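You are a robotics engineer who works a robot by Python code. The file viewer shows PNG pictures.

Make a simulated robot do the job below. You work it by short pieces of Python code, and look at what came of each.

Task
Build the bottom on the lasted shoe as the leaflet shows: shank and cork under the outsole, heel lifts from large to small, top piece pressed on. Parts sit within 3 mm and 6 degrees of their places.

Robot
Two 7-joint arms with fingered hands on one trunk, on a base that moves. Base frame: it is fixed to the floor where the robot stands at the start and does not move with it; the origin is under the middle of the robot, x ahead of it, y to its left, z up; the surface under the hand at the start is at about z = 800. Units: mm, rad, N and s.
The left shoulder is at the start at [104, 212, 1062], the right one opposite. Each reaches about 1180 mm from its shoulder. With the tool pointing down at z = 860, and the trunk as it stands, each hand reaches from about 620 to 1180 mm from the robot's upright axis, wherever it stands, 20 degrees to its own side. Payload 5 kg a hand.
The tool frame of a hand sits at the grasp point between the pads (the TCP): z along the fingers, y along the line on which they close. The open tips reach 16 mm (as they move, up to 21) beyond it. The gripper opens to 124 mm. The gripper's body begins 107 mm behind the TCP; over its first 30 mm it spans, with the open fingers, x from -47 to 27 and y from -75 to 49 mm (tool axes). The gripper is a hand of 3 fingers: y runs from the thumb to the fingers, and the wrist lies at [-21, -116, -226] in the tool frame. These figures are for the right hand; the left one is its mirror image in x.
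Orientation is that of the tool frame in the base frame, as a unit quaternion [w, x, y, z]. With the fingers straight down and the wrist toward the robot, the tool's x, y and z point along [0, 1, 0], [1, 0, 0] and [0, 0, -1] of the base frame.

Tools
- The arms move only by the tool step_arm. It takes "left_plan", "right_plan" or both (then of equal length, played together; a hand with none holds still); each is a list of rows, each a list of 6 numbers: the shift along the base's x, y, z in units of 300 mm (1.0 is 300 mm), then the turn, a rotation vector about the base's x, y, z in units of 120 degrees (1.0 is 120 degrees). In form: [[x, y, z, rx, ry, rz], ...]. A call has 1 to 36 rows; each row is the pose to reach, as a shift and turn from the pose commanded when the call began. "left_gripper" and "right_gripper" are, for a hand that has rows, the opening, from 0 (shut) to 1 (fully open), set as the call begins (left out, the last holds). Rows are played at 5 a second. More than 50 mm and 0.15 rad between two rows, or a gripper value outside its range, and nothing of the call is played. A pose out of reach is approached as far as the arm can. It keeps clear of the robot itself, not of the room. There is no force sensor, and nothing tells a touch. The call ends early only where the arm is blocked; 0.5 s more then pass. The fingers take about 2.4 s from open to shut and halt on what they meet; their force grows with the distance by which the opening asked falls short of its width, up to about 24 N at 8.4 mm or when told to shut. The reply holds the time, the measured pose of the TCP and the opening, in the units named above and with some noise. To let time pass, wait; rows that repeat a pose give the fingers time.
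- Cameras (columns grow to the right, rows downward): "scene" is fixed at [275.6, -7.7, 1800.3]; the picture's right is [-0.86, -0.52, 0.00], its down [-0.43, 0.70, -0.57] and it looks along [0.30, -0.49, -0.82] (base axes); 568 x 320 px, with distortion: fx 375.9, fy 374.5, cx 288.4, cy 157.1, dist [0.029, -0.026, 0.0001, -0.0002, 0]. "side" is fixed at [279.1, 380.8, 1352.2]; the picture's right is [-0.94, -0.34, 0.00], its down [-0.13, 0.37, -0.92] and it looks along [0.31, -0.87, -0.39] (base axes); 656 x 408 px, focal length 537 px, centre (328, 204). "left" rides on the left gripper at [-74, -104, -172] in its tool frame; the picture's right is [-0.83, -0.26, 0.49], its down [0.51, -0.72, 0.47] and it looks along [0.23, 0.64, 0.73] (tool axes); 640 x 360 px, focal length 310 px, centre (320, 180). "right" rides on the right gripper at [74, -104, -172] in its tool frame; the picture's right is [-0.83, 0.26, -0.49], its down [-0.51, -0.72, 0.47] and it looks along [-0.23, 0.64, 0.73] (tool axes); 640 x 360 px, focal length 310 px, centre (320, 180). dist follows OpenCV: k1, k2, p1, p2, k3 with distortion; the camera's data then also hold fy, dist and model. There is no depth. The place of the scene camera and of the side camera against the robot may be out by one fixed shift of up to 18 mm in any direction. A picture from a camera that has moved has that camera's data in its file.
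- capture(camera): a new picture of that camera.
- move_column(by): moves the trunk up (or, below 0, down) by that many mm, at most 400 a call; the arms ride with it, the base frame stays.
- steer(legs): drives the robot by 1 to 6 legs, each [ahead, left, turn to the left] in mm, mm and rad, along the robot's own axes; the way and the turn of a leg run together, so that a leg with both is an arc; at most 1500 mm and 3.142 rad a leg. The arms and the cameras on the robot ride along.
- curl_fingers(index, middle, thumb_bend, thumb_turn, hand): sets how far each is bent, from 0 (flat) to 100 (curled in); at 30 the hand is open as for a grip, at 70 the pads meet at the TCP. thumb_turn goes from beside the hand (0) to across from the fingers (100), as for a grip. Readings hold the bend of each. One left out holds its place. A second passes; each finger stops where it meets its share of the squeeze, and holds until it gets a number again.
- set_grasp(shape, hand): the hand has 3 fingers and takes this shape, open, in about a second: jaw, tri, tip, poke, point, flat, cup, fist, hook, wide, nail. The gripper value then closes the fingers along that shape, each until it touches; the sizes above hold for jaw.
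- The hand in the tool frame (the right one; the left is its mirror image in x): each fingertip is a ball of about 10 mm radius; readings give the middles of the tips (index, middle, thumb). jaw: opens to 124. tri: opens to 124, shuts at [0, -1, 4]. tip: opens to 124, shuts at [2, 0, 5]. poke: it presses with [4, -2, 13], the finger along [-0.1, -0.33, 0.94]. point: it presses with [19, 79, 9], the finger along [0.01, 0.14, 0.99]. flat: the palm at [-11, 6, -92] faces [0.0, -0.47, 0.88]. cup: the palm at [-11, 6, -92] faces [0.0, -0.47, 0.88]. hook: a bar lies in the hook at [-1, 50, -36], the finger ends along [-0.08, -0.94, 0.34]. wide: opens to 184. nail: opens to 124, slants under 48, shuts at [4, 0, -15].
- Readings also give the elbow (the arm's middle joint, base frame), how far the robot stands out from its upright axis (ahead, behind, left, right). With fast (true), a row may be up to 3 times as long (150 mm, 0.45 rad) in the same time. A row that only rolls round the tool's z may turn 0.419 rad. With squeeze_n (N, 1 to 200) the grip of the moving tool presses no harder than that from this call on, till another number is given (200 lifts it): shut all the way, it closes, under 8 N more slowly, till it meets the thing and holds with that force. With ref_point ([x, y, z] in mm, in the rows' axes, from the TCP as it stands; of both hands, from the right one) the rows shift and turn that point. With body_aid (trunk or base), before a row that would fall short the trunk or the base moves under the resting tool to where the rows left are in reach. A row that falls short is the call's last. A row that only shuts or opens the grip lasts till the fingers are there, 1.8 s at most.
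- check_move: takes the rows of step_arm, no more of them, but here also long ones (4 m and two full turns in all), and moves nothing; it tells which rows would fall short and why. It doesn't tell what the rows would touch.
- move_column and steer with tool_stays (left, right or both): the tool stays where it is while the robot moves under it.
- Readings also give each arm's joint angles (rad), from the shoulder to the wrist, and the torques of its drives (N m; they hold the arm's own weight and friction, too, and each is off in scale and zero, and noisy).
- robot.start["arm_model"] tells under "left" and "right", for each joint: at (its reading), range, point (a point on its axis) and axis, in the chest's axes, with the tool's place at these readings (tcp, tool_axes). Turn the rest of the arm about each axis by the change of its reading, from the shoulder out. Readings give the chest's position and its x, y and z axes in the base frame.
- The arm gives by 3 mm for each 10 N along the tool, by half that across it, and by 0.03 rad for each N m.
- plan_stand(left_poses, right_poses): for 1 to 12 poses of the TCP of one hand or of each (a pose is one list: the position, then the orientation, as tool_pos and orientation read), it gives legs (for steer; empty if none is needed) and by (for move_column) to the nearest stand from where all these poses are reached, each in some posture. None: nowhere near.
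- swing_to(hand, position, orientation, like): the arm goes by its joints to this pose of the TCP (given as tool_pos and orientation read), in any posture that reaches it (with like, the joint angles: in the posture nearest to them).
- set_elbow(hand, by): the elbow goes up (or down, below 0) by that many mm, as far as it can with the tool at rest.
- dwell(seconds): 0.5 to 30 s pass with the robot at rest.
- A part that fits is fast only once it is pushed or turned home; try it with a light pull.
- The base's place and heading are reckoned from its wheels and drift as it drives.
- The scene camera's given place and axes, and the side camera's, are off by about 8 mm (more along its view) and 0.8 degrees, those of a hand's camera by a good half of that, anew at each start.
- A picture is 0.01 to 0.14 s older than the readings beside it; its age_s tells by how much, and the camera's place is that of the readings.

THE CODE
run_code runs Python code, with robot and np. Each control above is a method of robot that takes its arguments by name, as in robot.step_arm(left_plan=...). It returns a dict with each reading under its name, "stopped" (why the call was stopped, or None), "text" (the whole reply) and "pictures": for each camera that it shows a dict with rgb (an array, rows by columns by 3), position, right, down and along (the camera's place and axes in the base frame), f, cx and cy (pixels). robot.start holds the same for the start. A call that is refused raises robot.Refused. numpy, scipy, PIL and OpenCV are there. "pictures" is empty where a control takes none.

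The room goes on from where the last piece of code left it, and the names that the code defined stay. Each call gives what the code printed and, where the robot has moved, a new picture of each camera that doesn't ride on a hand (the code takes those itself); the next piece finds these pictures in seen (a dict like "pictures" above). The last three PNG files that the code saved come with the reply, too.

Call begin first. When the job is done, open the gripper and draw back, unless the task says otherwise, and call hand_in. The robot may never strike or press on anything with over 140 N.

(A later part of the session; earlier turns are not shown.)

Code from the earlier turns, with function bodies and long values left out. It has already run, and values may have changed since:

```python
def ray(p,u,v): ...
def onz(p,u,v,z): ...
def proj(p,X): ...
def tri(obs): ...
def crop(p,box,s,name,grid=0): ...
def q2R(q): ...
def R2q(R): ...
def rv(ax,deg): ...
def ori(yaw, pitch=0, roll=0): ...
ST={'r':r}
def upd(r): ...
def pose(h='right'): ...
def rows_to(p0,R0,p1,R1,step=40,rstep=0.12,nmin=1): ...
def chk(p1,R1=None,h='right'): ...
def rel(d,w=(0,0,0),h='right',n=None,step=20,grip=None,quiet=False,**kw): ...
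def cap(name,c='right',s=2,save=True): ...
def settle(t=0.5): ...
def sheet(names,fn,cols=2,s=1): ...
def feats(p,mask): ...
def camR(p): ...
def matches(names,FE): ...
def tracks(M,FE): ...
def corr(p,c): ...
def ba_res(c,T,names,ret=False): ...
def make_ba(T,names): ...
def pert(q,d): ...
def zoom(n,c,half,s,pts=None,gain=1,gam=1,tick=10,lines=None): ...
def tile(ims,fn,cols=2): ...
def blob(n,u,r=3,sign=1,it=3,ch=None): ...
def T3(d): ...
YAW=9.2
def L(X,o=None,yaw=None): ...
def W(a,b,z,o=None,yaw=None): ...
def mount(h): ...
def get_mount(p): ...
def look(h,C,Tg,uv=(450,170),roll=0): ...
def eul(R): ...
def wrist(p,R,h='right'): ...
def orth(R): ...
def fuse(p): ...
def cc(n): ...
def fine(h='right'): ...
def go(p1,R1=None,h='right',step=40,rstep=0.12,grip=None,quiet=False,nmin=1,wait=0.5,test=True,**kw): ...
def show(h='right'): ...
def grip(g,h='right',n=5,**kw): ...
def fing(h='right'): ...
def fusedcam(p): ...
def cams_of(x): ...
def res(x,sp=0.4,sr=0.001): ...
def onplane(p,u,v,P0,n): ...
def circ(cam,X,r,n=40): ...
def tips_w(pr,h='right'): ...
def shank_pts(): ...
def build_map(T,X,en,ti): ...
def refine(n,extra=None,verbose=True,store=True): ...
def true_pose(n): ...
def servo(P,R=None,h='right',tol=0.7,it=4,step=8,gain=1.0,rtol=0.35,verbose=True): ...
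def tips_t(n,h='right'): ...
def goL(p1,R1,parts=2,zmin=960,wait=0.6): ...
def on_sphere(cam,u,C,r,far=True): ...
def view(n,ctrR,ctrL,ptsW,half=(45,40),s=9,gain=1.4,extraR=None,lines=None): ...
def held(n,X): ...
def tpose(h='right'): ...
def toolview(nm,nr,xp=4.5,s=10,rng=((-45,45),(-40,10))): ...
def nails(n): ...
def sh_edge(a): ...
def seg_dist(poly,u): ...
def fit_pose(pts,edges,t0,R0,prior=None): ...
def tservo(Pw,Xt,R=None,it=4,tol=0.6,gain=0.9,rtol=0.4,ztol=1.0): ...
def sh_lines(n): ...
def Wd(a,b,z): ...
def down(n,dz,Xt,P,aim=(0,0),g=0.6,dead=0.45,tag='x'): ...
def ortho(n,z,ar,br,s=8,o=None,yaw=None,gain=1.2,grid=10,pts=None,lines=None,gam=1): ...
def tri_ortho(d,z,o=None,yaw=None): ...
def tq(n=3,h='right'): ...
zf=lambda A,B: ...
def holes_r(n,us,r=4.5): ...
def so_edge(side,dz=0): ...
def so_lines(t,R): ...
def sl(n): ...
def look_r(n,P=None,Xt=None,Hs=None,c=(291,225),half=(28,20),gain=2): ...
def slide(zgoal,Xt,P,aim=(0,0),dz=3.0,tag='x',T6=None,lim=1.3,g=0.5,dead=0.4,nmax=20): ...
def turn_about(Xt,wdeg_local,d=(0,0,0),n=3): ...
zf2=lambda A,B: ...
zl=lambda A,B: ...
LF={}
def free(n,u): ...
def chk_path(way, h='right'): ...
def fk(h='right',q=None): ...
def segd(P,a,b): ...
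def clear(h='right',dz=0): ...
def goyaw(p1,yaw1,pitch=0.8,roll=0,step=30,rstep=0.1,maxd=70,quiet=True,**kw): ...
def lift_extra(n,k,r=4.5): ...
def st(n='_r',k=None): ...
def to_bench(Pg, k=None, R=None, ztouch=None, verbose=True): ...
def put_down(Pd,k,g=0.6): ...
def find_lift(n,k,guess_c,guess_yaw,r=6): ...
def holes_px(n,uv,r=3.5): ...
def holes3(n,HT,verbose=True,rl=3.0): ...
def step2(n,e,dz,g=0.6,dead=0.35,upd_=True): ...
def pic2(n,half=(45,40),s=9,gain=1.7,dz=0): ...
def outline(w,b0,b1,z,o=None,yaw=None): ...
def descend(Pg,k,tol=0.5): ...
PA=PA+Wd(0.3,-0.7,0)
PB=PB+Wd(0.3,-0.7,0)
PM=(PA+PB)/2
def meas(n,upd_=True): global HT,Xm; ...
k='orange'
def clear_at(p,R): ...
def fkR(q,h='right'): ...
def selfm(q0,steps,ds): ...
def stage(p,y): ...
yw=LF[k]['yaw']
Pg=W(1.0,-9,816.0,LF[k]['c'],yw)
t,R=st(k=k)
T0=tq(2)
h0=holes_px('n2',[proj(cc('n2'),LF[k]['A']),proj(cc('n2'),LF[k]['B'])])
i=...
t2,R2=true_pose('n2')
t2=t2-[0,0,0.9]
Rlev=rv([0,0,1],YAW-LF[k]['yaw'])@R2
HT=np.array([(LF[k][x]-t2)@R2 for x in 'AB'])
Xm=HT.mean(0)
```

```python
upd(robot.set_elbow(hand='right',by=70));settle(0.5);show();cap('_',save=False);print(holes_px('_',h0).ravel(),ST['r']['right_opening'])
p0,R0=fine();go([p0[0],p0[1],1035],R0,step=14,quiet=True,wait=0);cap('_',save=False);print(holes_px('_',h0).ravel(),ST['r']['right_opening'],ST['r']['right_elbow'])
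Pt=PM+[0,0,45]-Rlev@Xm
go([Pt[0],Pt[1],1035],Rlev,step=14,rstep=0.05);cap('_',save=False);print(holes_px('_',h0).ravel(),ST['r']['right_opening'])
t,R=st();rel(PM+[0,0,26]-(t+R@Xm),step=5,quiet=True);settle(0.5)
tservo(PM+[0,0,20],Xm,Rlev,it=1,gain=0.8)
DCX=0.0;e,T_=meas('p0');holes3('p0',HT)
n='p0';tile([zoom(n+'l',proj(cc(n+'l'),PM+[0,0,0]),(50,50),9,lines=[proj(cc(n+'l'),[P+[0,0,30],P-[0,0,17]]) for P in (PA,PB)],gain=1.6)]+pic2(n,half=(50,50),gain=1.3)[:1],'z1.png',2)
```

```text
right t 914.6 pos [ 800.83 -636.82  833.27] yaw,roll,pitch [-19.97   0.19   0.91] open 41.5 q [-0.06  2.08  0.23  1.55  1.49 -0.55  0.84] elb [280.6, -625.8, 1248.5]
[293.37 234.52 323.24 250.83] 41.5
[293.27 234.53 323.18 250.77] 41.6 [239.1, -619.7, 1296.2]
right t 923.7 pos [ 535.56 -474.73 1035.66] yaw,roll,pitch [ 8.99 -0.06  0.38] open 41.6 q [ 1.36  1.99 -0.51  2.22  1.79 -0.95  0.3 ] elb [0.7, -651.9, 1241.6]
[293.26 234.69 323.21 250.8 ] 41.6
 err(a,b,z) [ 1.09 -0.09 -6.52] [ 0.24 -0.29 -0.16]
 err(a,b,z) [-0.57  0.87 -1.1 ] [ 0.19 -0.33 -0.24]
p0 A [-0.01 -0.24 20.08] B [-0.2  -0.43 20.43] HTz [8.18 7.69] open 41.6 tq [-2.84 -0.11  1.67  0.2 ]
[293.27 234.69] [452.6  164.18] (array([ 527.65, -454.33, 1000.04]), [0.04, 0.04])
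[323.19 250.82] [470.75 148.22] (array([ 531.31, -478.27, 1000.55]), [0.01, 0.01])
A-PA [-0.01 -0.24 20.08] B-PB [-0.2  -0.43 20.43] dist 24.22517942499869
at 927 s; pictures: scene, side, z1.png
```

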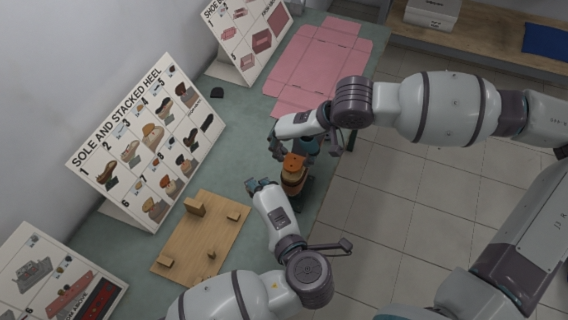

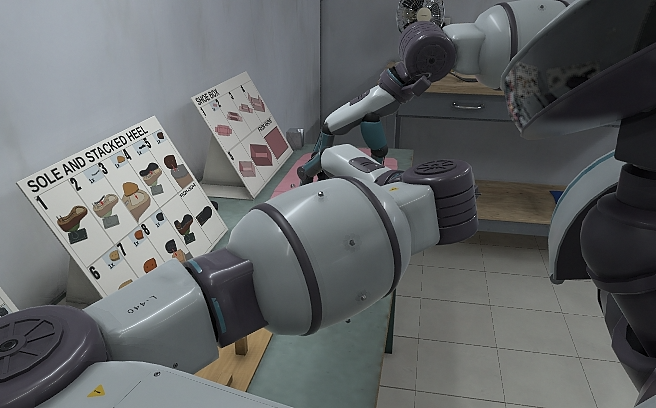

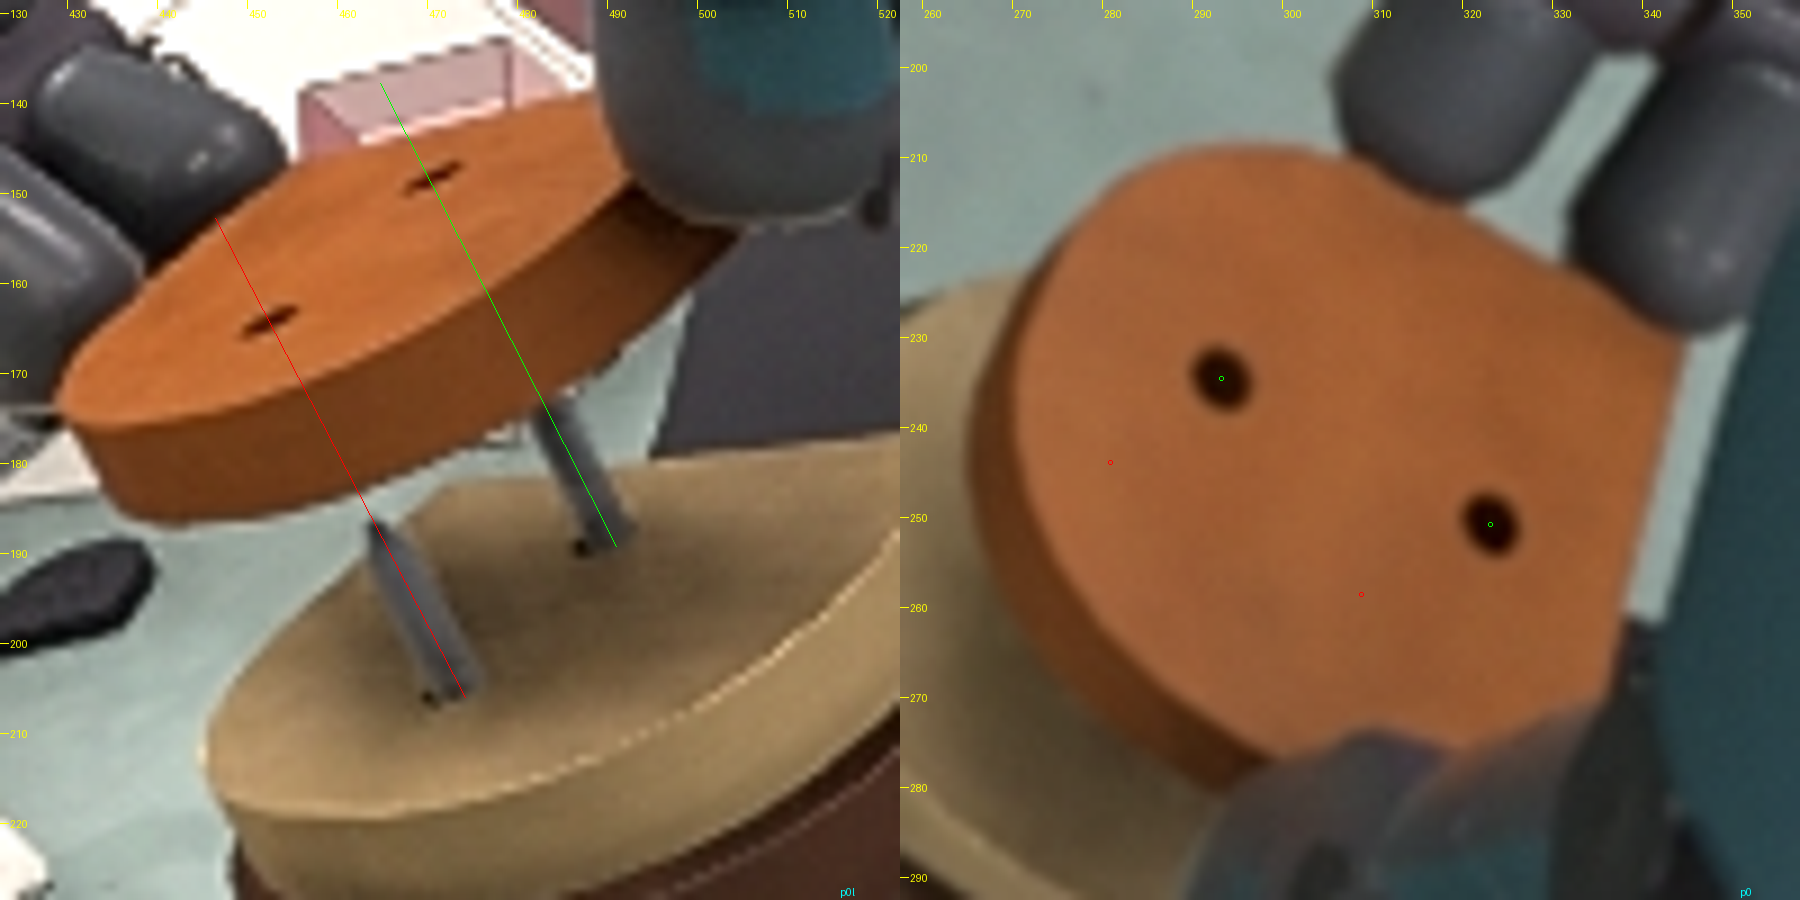

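```python
e,T_=step2('p1',e,4.5)
e,T_=step2('p2',e,max(0.5,e[2]-12))
n='p2';c_=held(n,HT).mean(0)
tile([zoom(m,proj(cc(m),c_),(50,45),9,lines=[proj(cc(m),outline(24.7,-24.7,28,c_[2],c_)),proj(cc(m),outline(24.7,-24.7,28,c_[2]-10,c_))],gain=1.4) for m in (n,n+'l')],'z1.png',2)
```

```text
p1 A [-0.6   1.07 16.39] B [-0.72  0.95 16.69] HTz [7.99 7.56] open 41.6 tq [-3.88  0.12  1.68  0.13]
p2 A [-0.34 -0.09 10.73] B [-0.35 -0.05 11.04] HTz [7.16 6.71] open 41.6 tq [-4.01  0.09  1.51  0.1 ]
at 929 s; pictures: scene, side, z1.png
```

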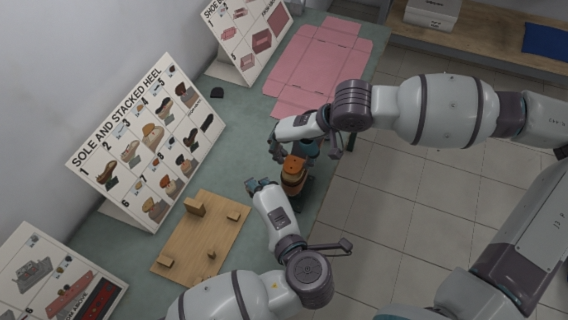

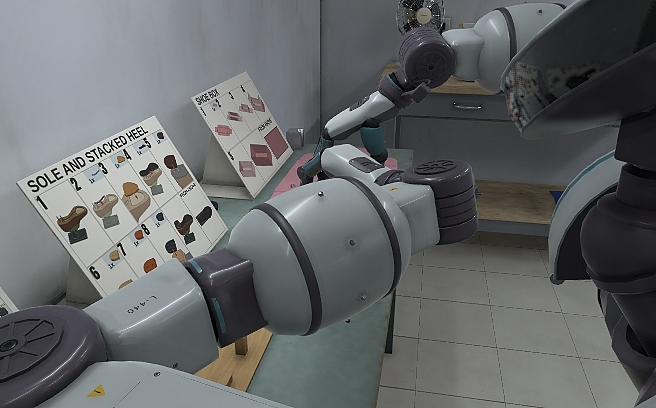

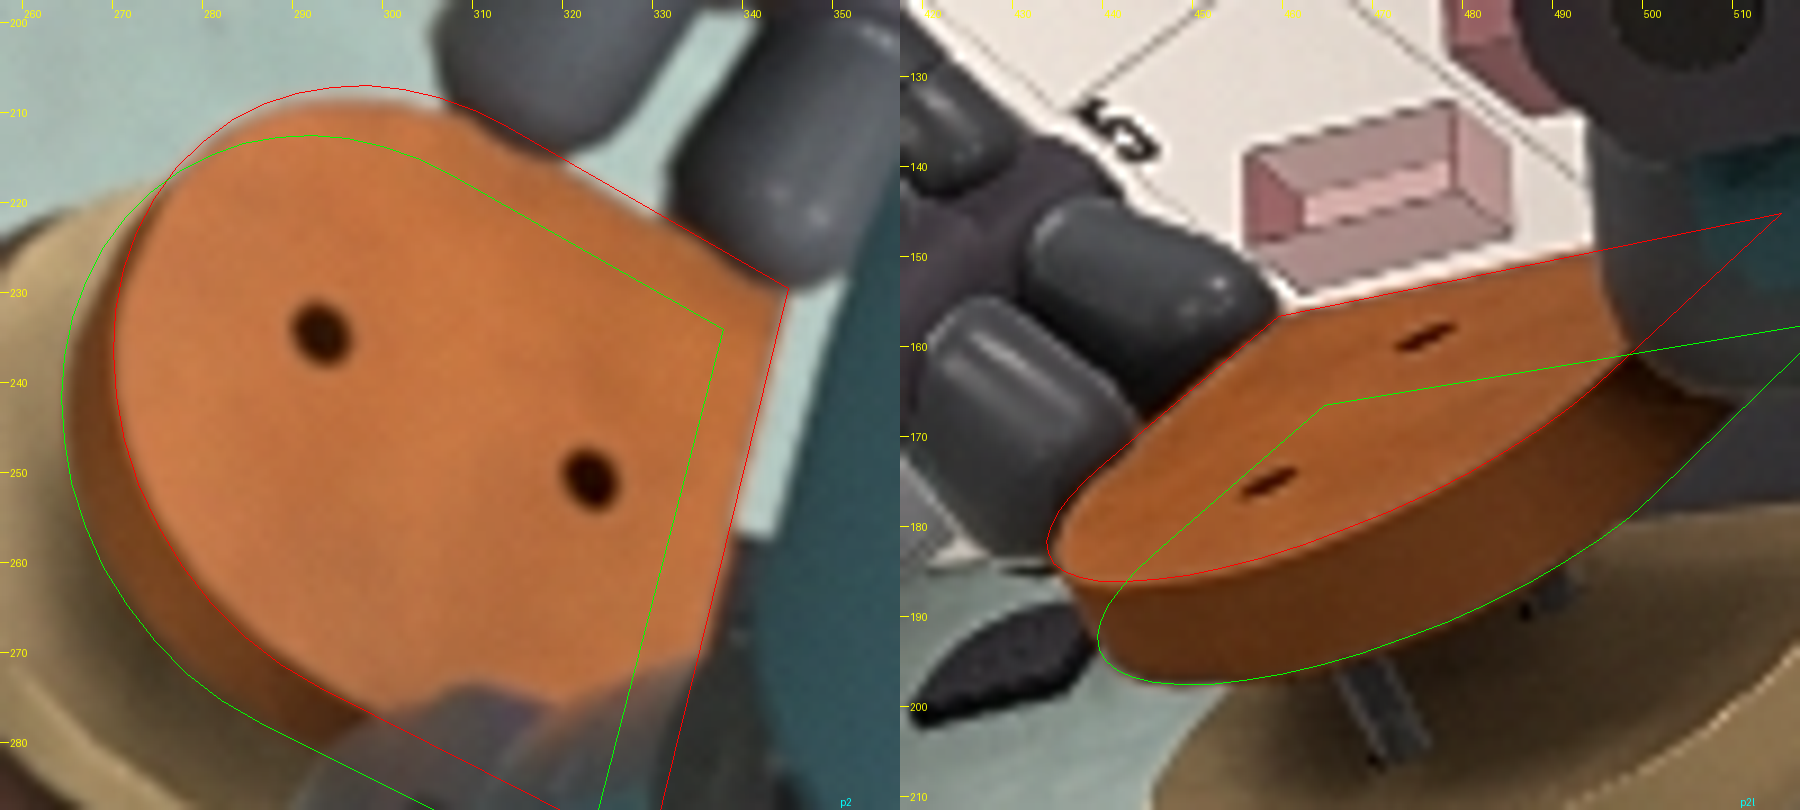

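```python
for i in range(3,6):
    e,T_=step2('p%d'%i,e,2.0)
    if T_[5]<0.7: break
tile(pic2('p%d'%i,gain=1.2),'z1.png',2)
```

```text
p3 A [-0.6  -0.96  9.33] B [-0.8  -1.14  9.66] HTz [8.06 7.61] open 41.6 tq [-3.86 -0.04  1.63  0.16]
p4 A [-0.09 -0.03  6.99] B [-0.3  -0.12  7.36] HTz [7.4  6.89] open 41.6 tq [-2.3   0.02  1.44  0.27]
p5 A [0.05 0.35 5.72] B [-0.14  0.26  6.13] HTz [8.04 7.48] open 41.6 tq [-3.35  0.1   1.41 -0.01]
at 932 s; pictures: scene, side, z1.png
```

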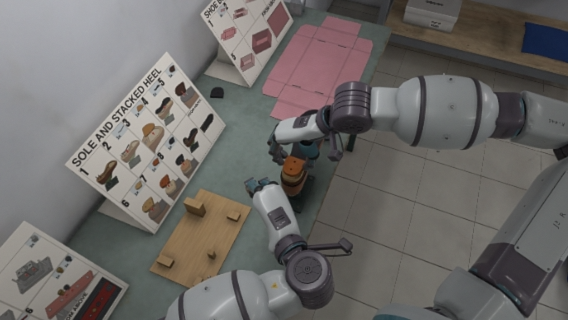

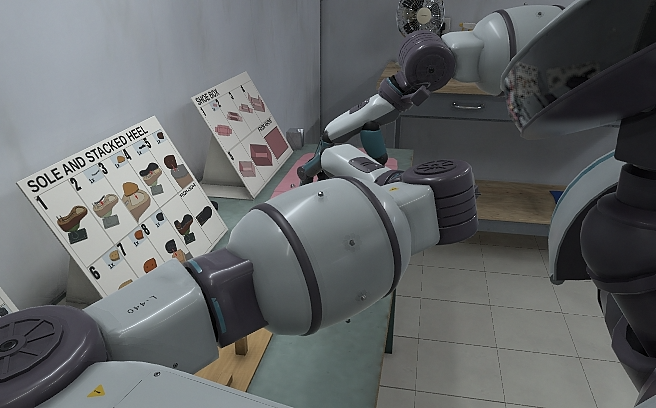

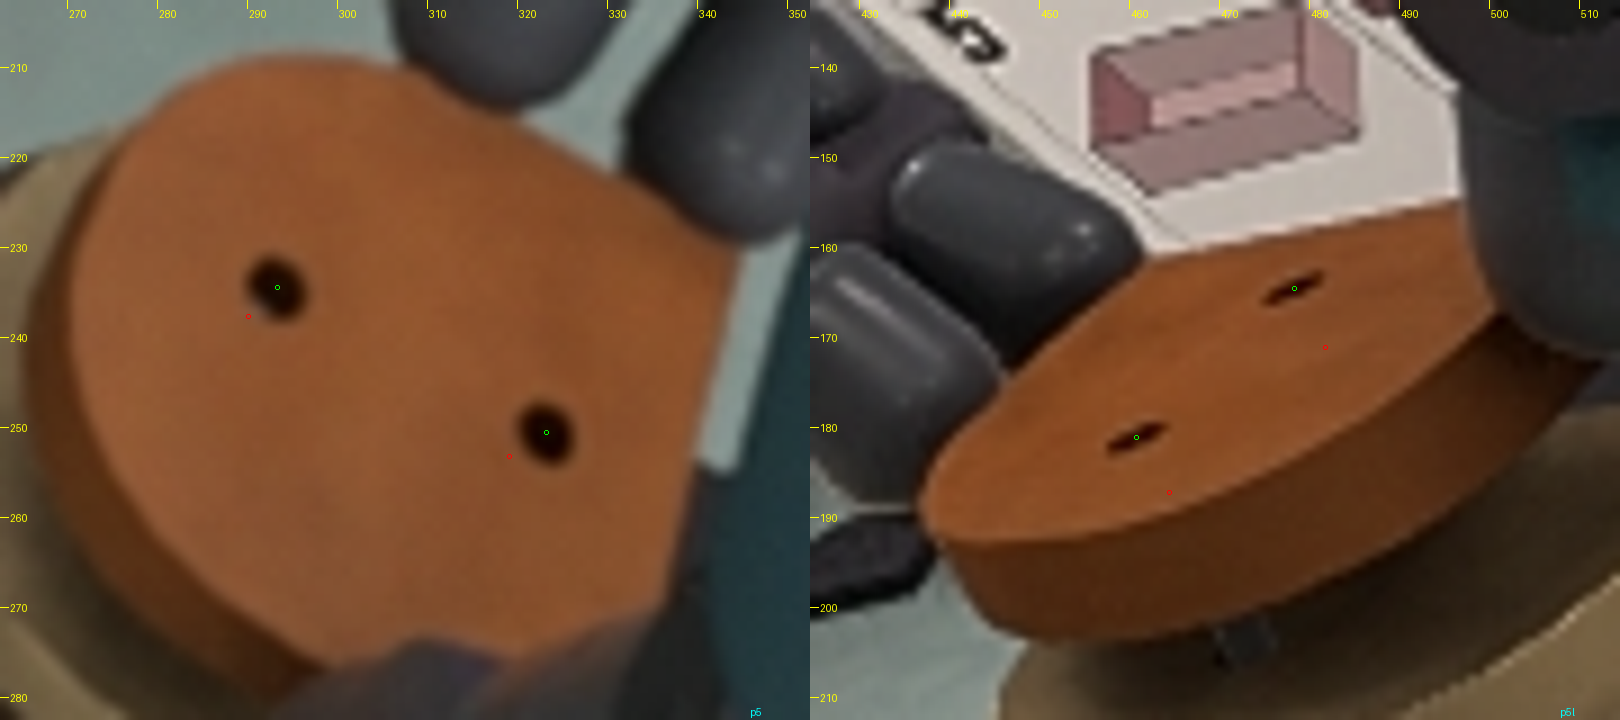

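```python
HT=np.mean([holes3(n,HT,False) for n in('p3','p4','p5')],0);Xm=HT.mean(0)
o=slide(-8.2,Xm,PM,aim=(0.1,0.1),dz=2.6,tag='q',T6=1.6,lim=1.3)
meas('q_end',False);tile(pic2('q_end',half=(55,48),s=8,gain=1.3),'z1.png',2)
```

```text
q_0 [-0.28  0.63  3.14] open 39.7 tq [-3.54  0.01  1.38  0.2 ]
q_1 [-0.22  0.22  0.59] open 40.2 tq [-3.29  0.19  1.39 -0.02]
q_2 [-0.36  0.01 -2.05] open 40.2 tq [-1.55 -0.04  1.41  0.02]
q_3 [-0.2   0.05 -4.22] open 40.2 tq [-2.4  -0.05  1.72  0.01]
q_4 [ 0.57  0.49 -5.7 ] open 40.5 tq [-2.61  0.01  1.21  0.05]
q_5 [ 0.67  0.59 -5.86] open 41.2 tq [-2.58 -0.19  0.61 -0.02]
q_6 [ 0.69 -0.1  -8.74] open 41.9 tq [-3.66 -0.28 -0.08  0.01]
force
q_end A [ 0.71 -0.04 -8.83] B [ 0.51 -0.16 -8.45] HTz [7.83 7.33] open 41.9 tq [-3.66 -0.28 -0.08  0.01]
at 940 s; pictures: scene, side, z1.png
```

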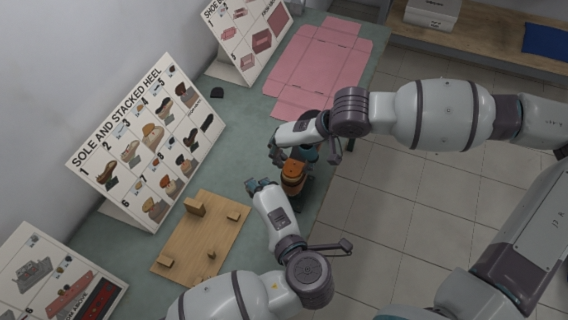

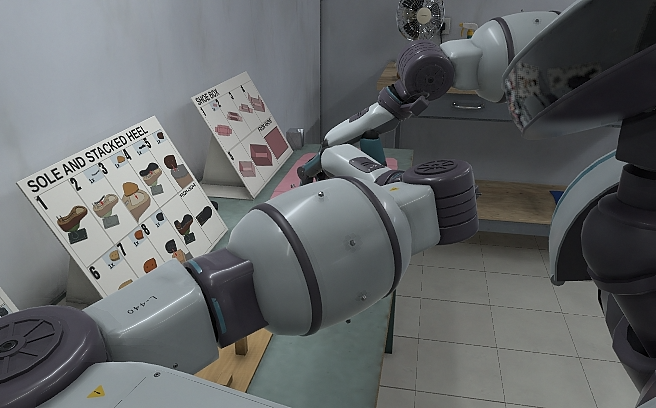

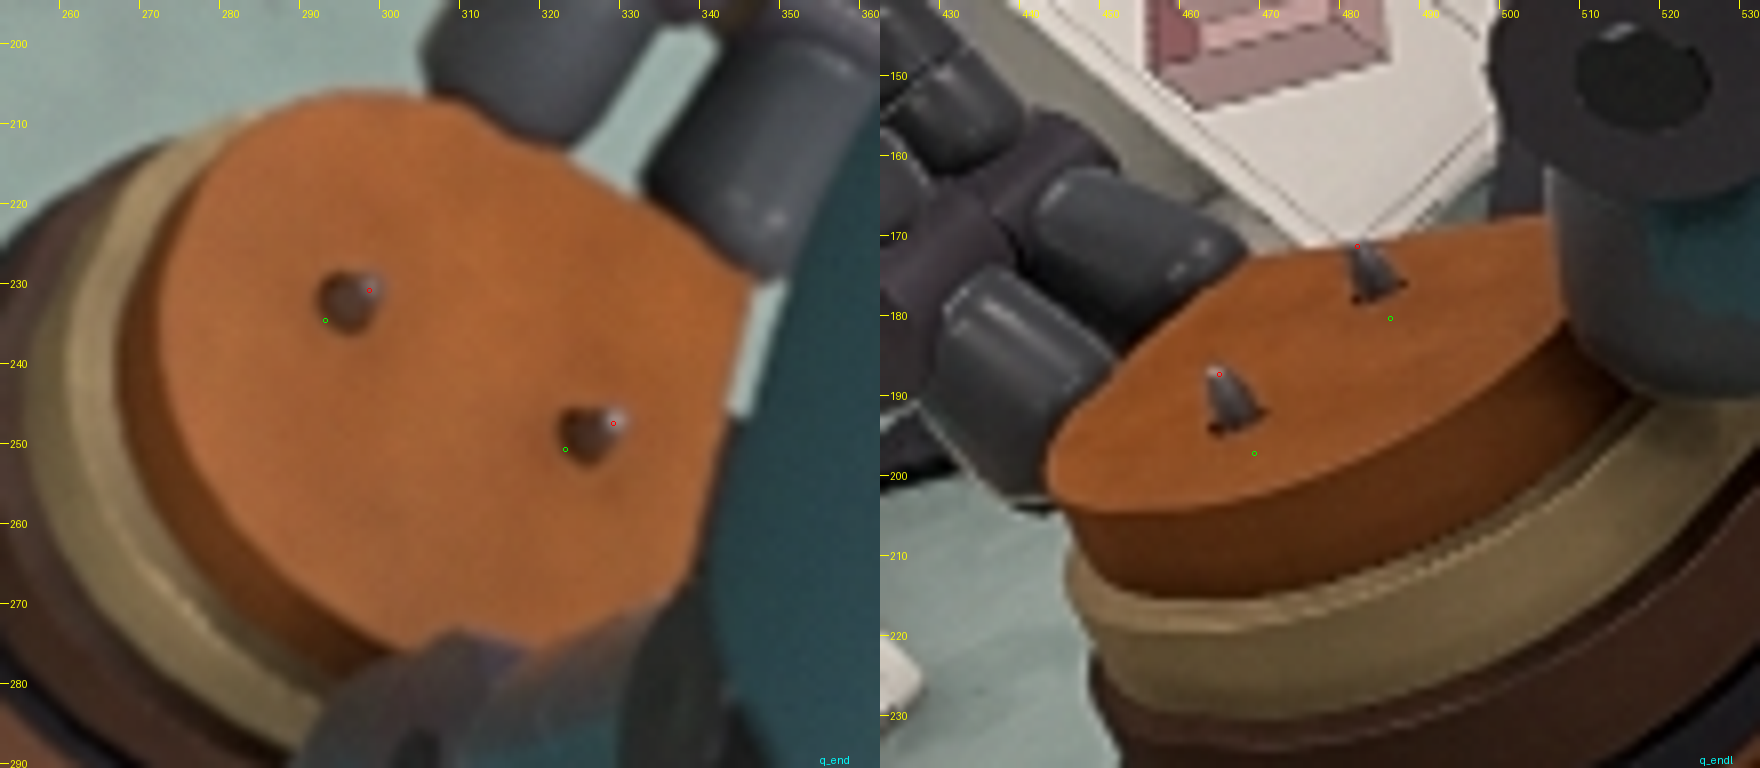

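```python
rel(Wd(0.2,0,2.5),quiet=True);settle(0.5)
grip(0.52,n=6,squeeze_n=200);settle(0.5);fing()
rel([0,0,10],step=5,quiet=True);rel([0,0,35],step=15,quiet=True);settle(0.5)
cap('g2');cap('g2l','left',save=False);refine('g2');refine('g2l')
ims=[zoom(m,proj(cc(m),PM+[0,0,-12]),(55,48),8,pts=[proj(cc(m),[PA,PB])],lines=[proj(cc(m),outline(24.5,-24.5,28,974)),proj(cc(m),outline(27,-26.5,31,963.3)),proj(cc(m),outline(29,-28.5,33,952.7))],gain=1.4) for m in ('g2','g2l')];tile(ims,'z1.png',2);show()
```

```text
open 64.9 bend [49.0, 49.0, 48.0, 100.0] tips [[11.7, 41.7, 5.8], [-11.9, 42.4, 5.0], [-0.4, -43.0, 4.7]]
g2 n 226 d [-0.82 -0.21  0.31] [-0.08  0.01  0.09] res 0.44 -> 0.29
g2l n 72 d [-0.23  0.08  0.18] [-0.04 -0.02 -0.  ] res 0.44 -> 0.33
right t 945.8 pos [ 534.48 -473.68 1022.07] yaw,roll,pitch [9.   0.06 0.31] open 64.9 q [ 1.35  2.   -0.54  2.23  1.77 -0.92  0.31] elb [0.9, -654.5, 1240.8]
at 946 s; pictures: scene, side, g2.png, z1.png
```

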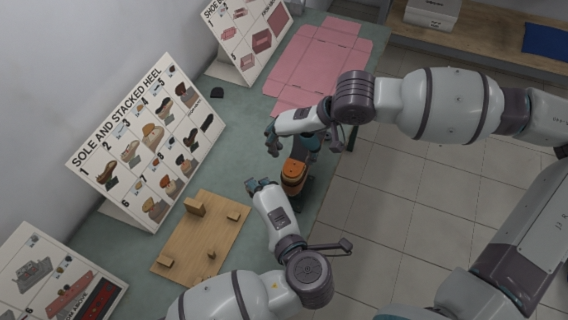

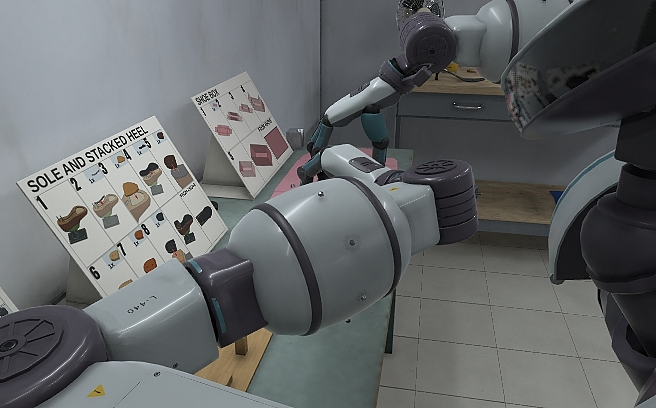

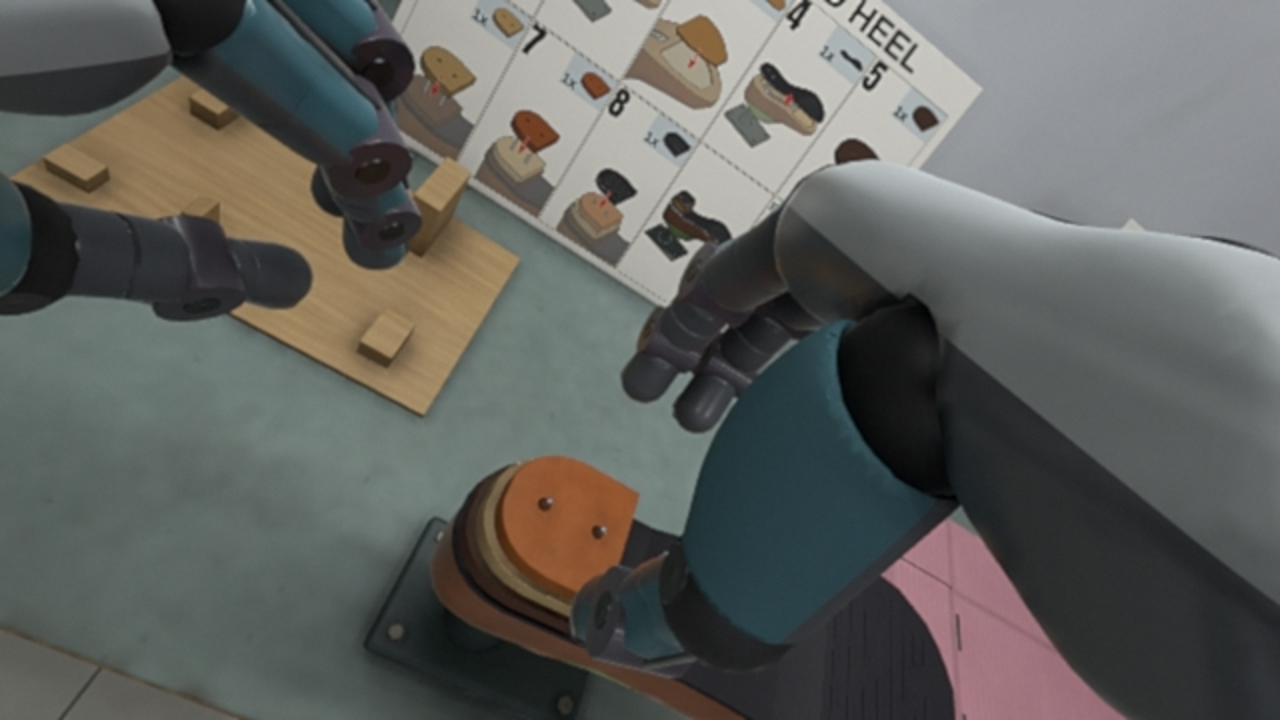

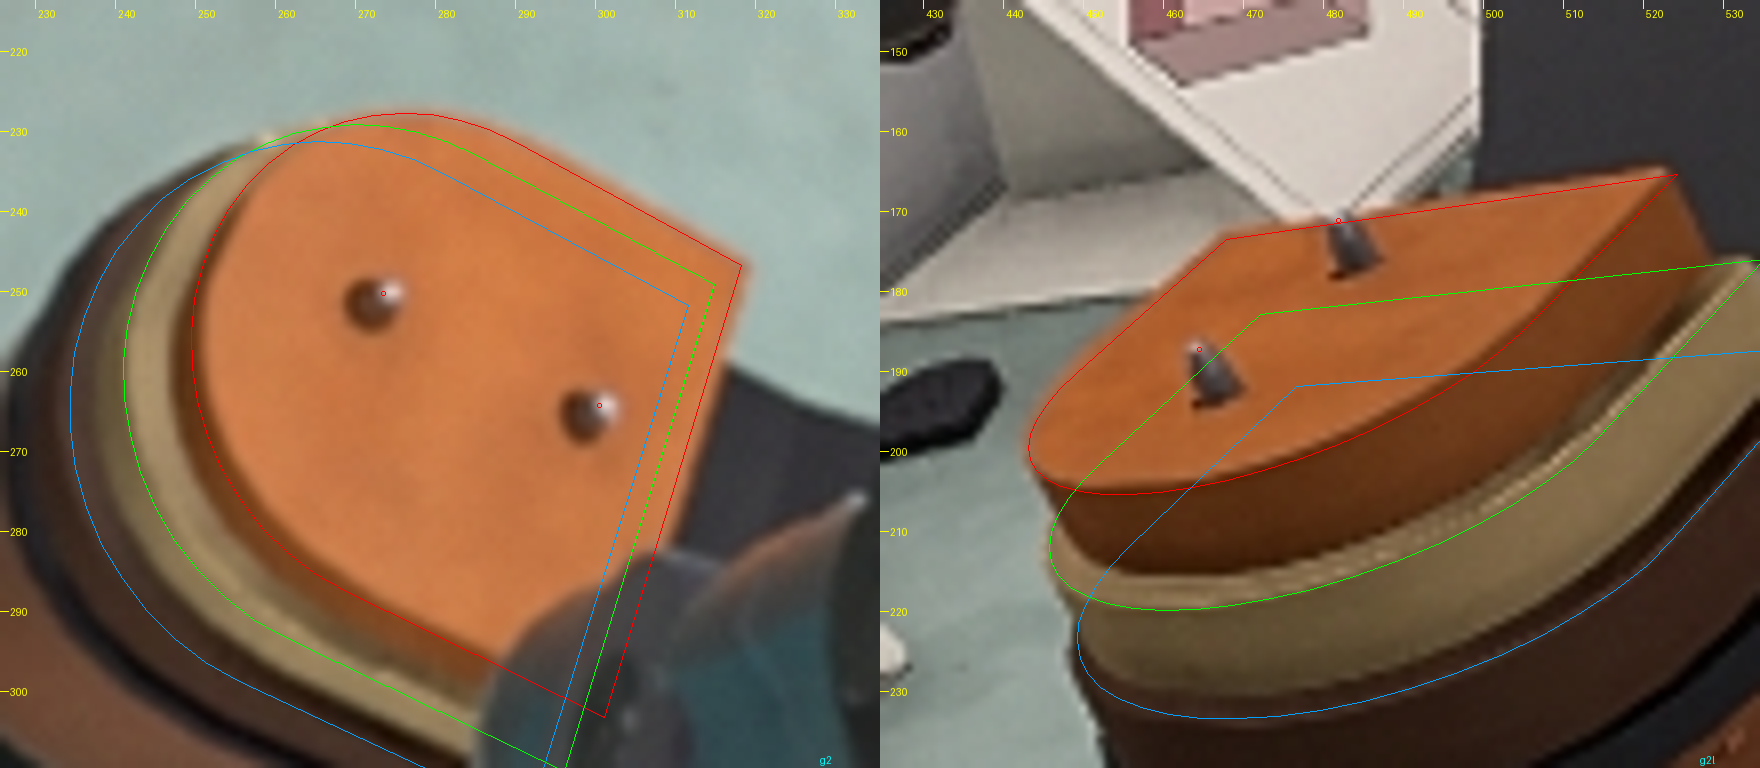

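```python
q=cc('g2l');print(q['position'],q['right'],q['along'])
for roll in (-30,0,30):
    p,R=look('left',(335,-325,966),(529,-466,960),uv=(470,185),roll=roll)
    wr=p+R@[21,-116,-226];print(roll,p,eul(R),'wrist',wr,chk(p,R,'left')[:60].replace('\n',' '))
```

```text
[ 334.27 -308.48 1071.79] [-0.29 -0.81 -0.51] [ 0.96 -0.25 -0.13]
-30 [ 521.13 -383.76  879.68] [-17.1  -59.32  45.64] wrist [ 311.32 -240.44  899.94] every row is in reach left fingertips at the last pose, as n
0 [ 541.11 -358.06  921.56] [-25.58 -30.2   56.23] wrist [ 327.68 -219.47  936.25] every row is in reach left fingertips at the last pose, as n
30 [ 546.42 -352.98  974.09] [-27.72  -0.59  61.23] wrist [ 331.44 -216.2   980.98] every row is in reach left fingertips at the last pose, as n
at 946 s; pictures: scene, side
```

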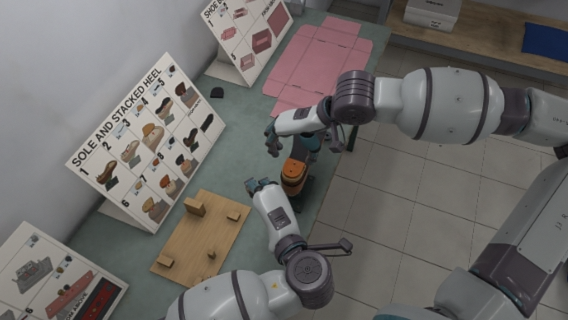

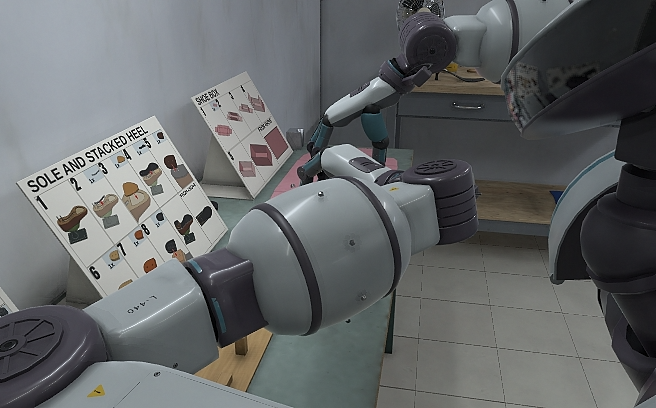

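```python
OBL=look('left',(335,-322,962),(529,-466,958),uv=(482,185),roll=30);print(OBL[0])
goL(*OBL,parts=2)
cap('s0l','left');refine('s0l')
n='s0l';zoom(n,proj(cc(n),PM+[0,0,-20]),(70,55),9,gain=1.8,gam=0.8).save('z1.png')
```

```text
[ 546.66 -346.29  974.54]
left t 948.7 pos [ 546.12 -346.65  973.57] yaw,roll,pitch [-26.79  -1.04  62.4 ] open 11.9 q [ 2.   -0.03 -1.72  2.17 -0.41 -1.75  1.56] elb [564.8, 158.0, 984.8]
s0l n 103 d [ 0.   -0.1   0.11] [-0.   -0.01 -0.02] res 0.46 -> 0.41
at 949 s; pictures: scene, side, s0l.png, z1.png
```

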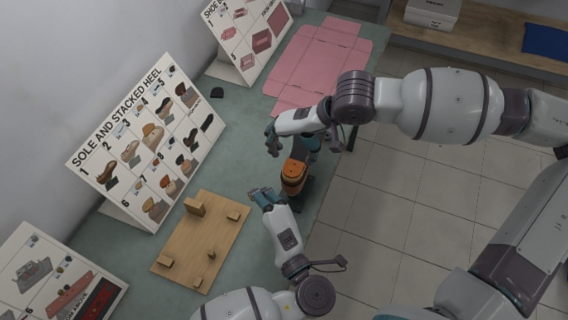

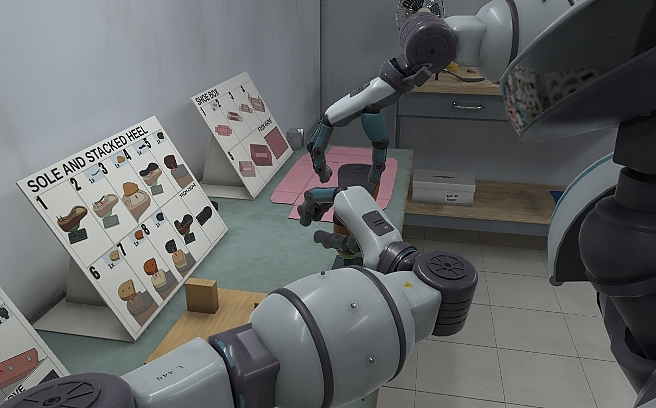

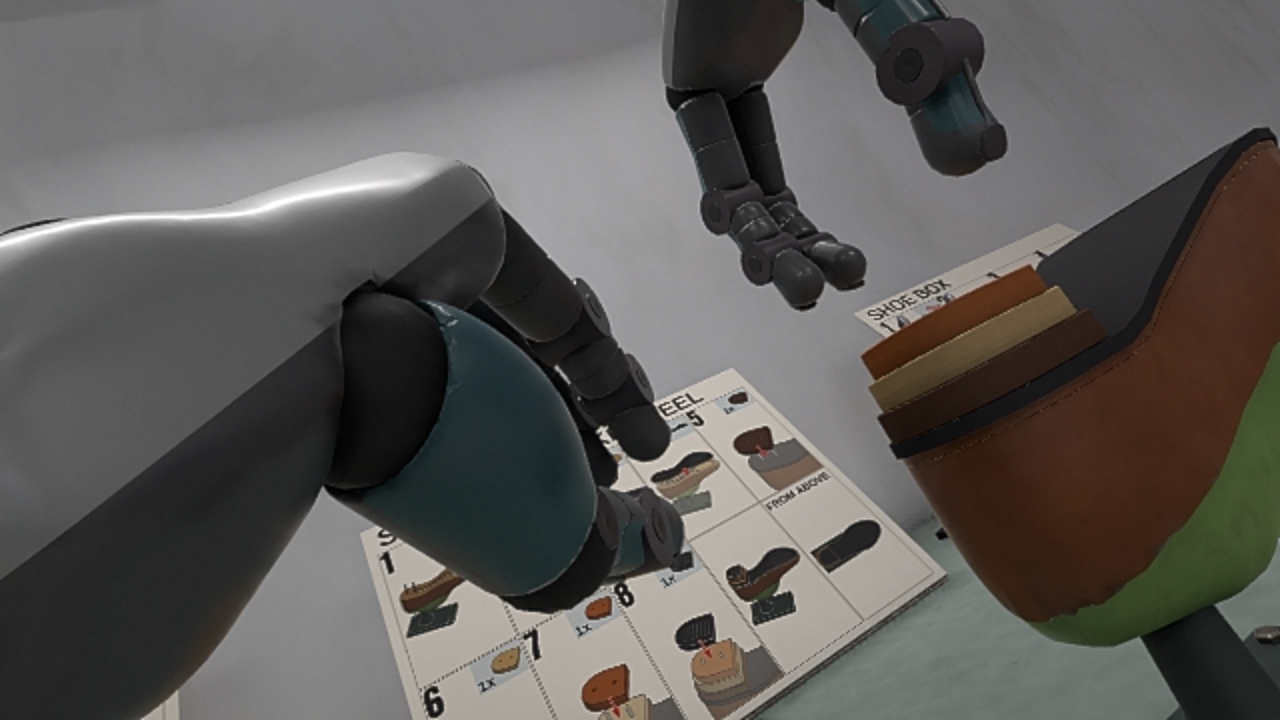

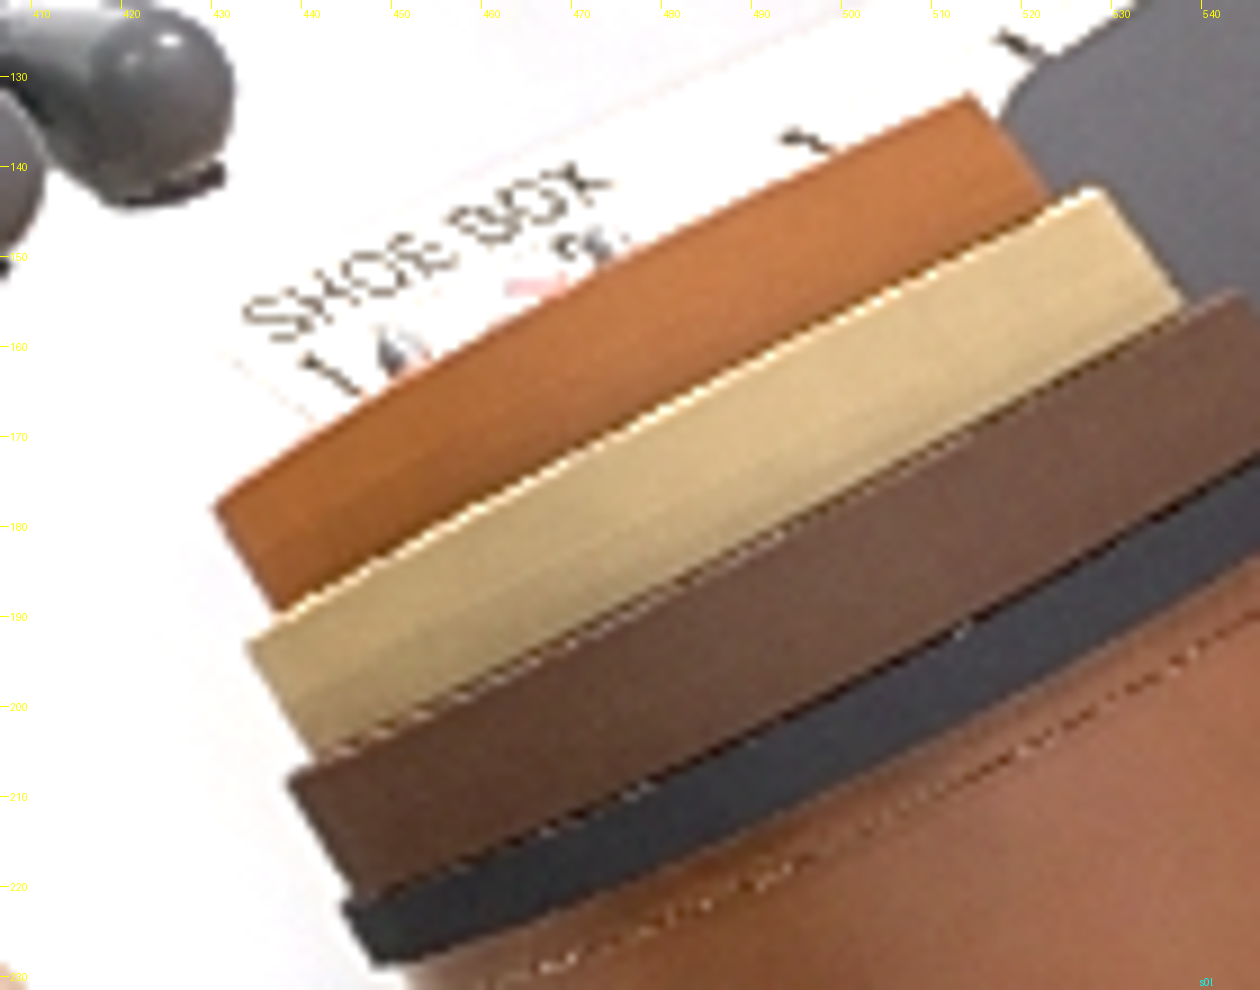

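```python
for n in ('m6','n2','i1','c4','m1'): refine(n,verbose=False)
g=np.array([990,-700,805.])
ims=[zoom(n,proj(cc(n),g),(48,38),8,gain=2.5,gam=0.7) for n in ('m6','n2','i1','c4')];tile(ims,'z1.png',2)
```

```text
at 949 s; pictures: z1.png
```

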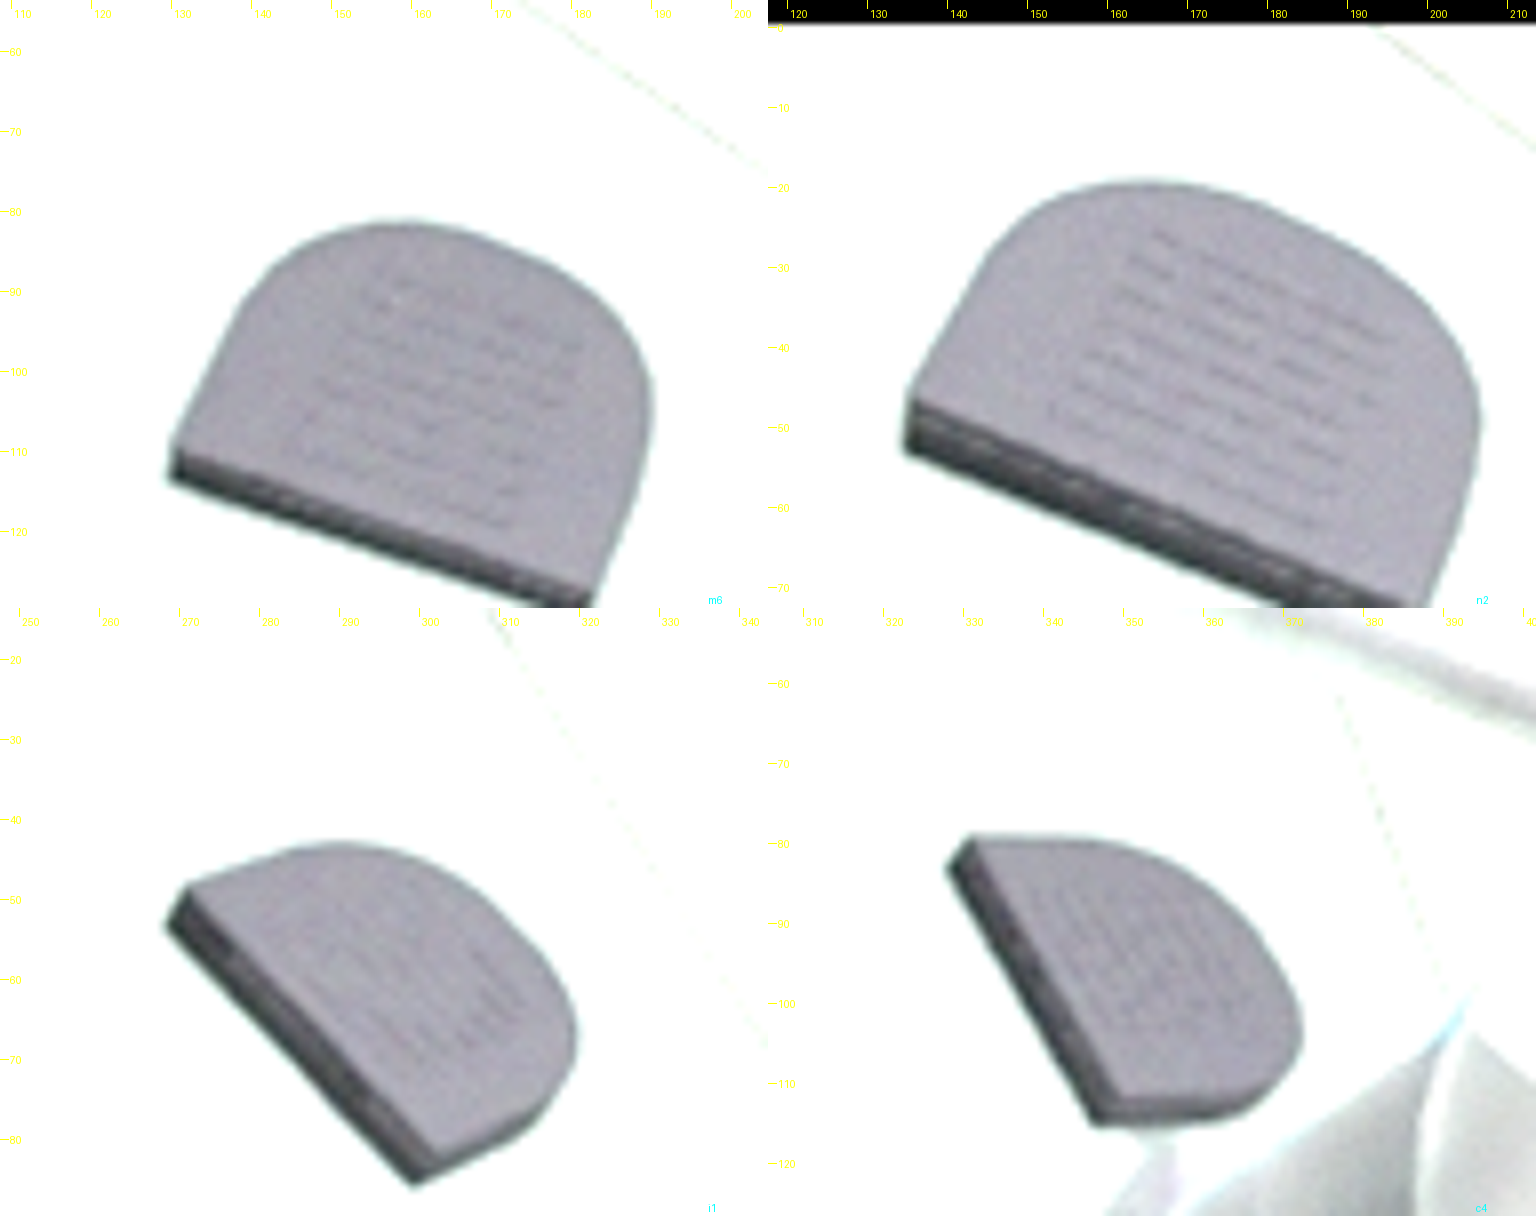

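```python
c1t=T3({'m6':(130.6,109.0),'n2':(135.2,46.0),'i1':(271.0,48.0),'c4':(331.2,79.0)})
c1b=T3({'m6':(129.5,114.0),'n2':(134.4,53.2),'i1':(268.2,53.3),'c4':(327.9,83.0)})
c2t=T3({'m6':(182.8,127.2),'i1':(302.3,82.0),'c4':(349.5,111.6)})
c2b=T3({'i1':(299.3,86.3),'c4':(346.4,115.7)})
print(c1t,c1b,c2t,c2b,sep='\n')
d=c2t[0]-c1t[0];print(np.linalg.norm(d),np.degrees(np.arctan2(d[1],d[0])))
mid=(c1t[0]+c2t[0])/2;ywt=np.degrees(np.arctan2(d[1],d[0]));zt=mid[2]
ims=[ortho(n,zt,(-35,35),(-15,65),s=8,o=mid,yaw=ywt,gain=1.8,gam=0.7) for n in ('m6','n2','i1')];tile(ims,'z1.png',3)
```

```text
(array([ 986.6 , -667.85,  807.24]), [1.32, 1.13, 0.37, 0.57])
(array([ 986.45, -667.37,  800.91]), [1.54, 1.11, 0.51, 0.61])
(array([ 947.22, -688.1 ,  807.26]), [0.79, 0.7, 0.2])
(array([ 946.65, -688.27,  801.59]), [0.04, 0.04])
44.28039532755605 -152.7853727850655
at 949 s; pictures: z1.png
```

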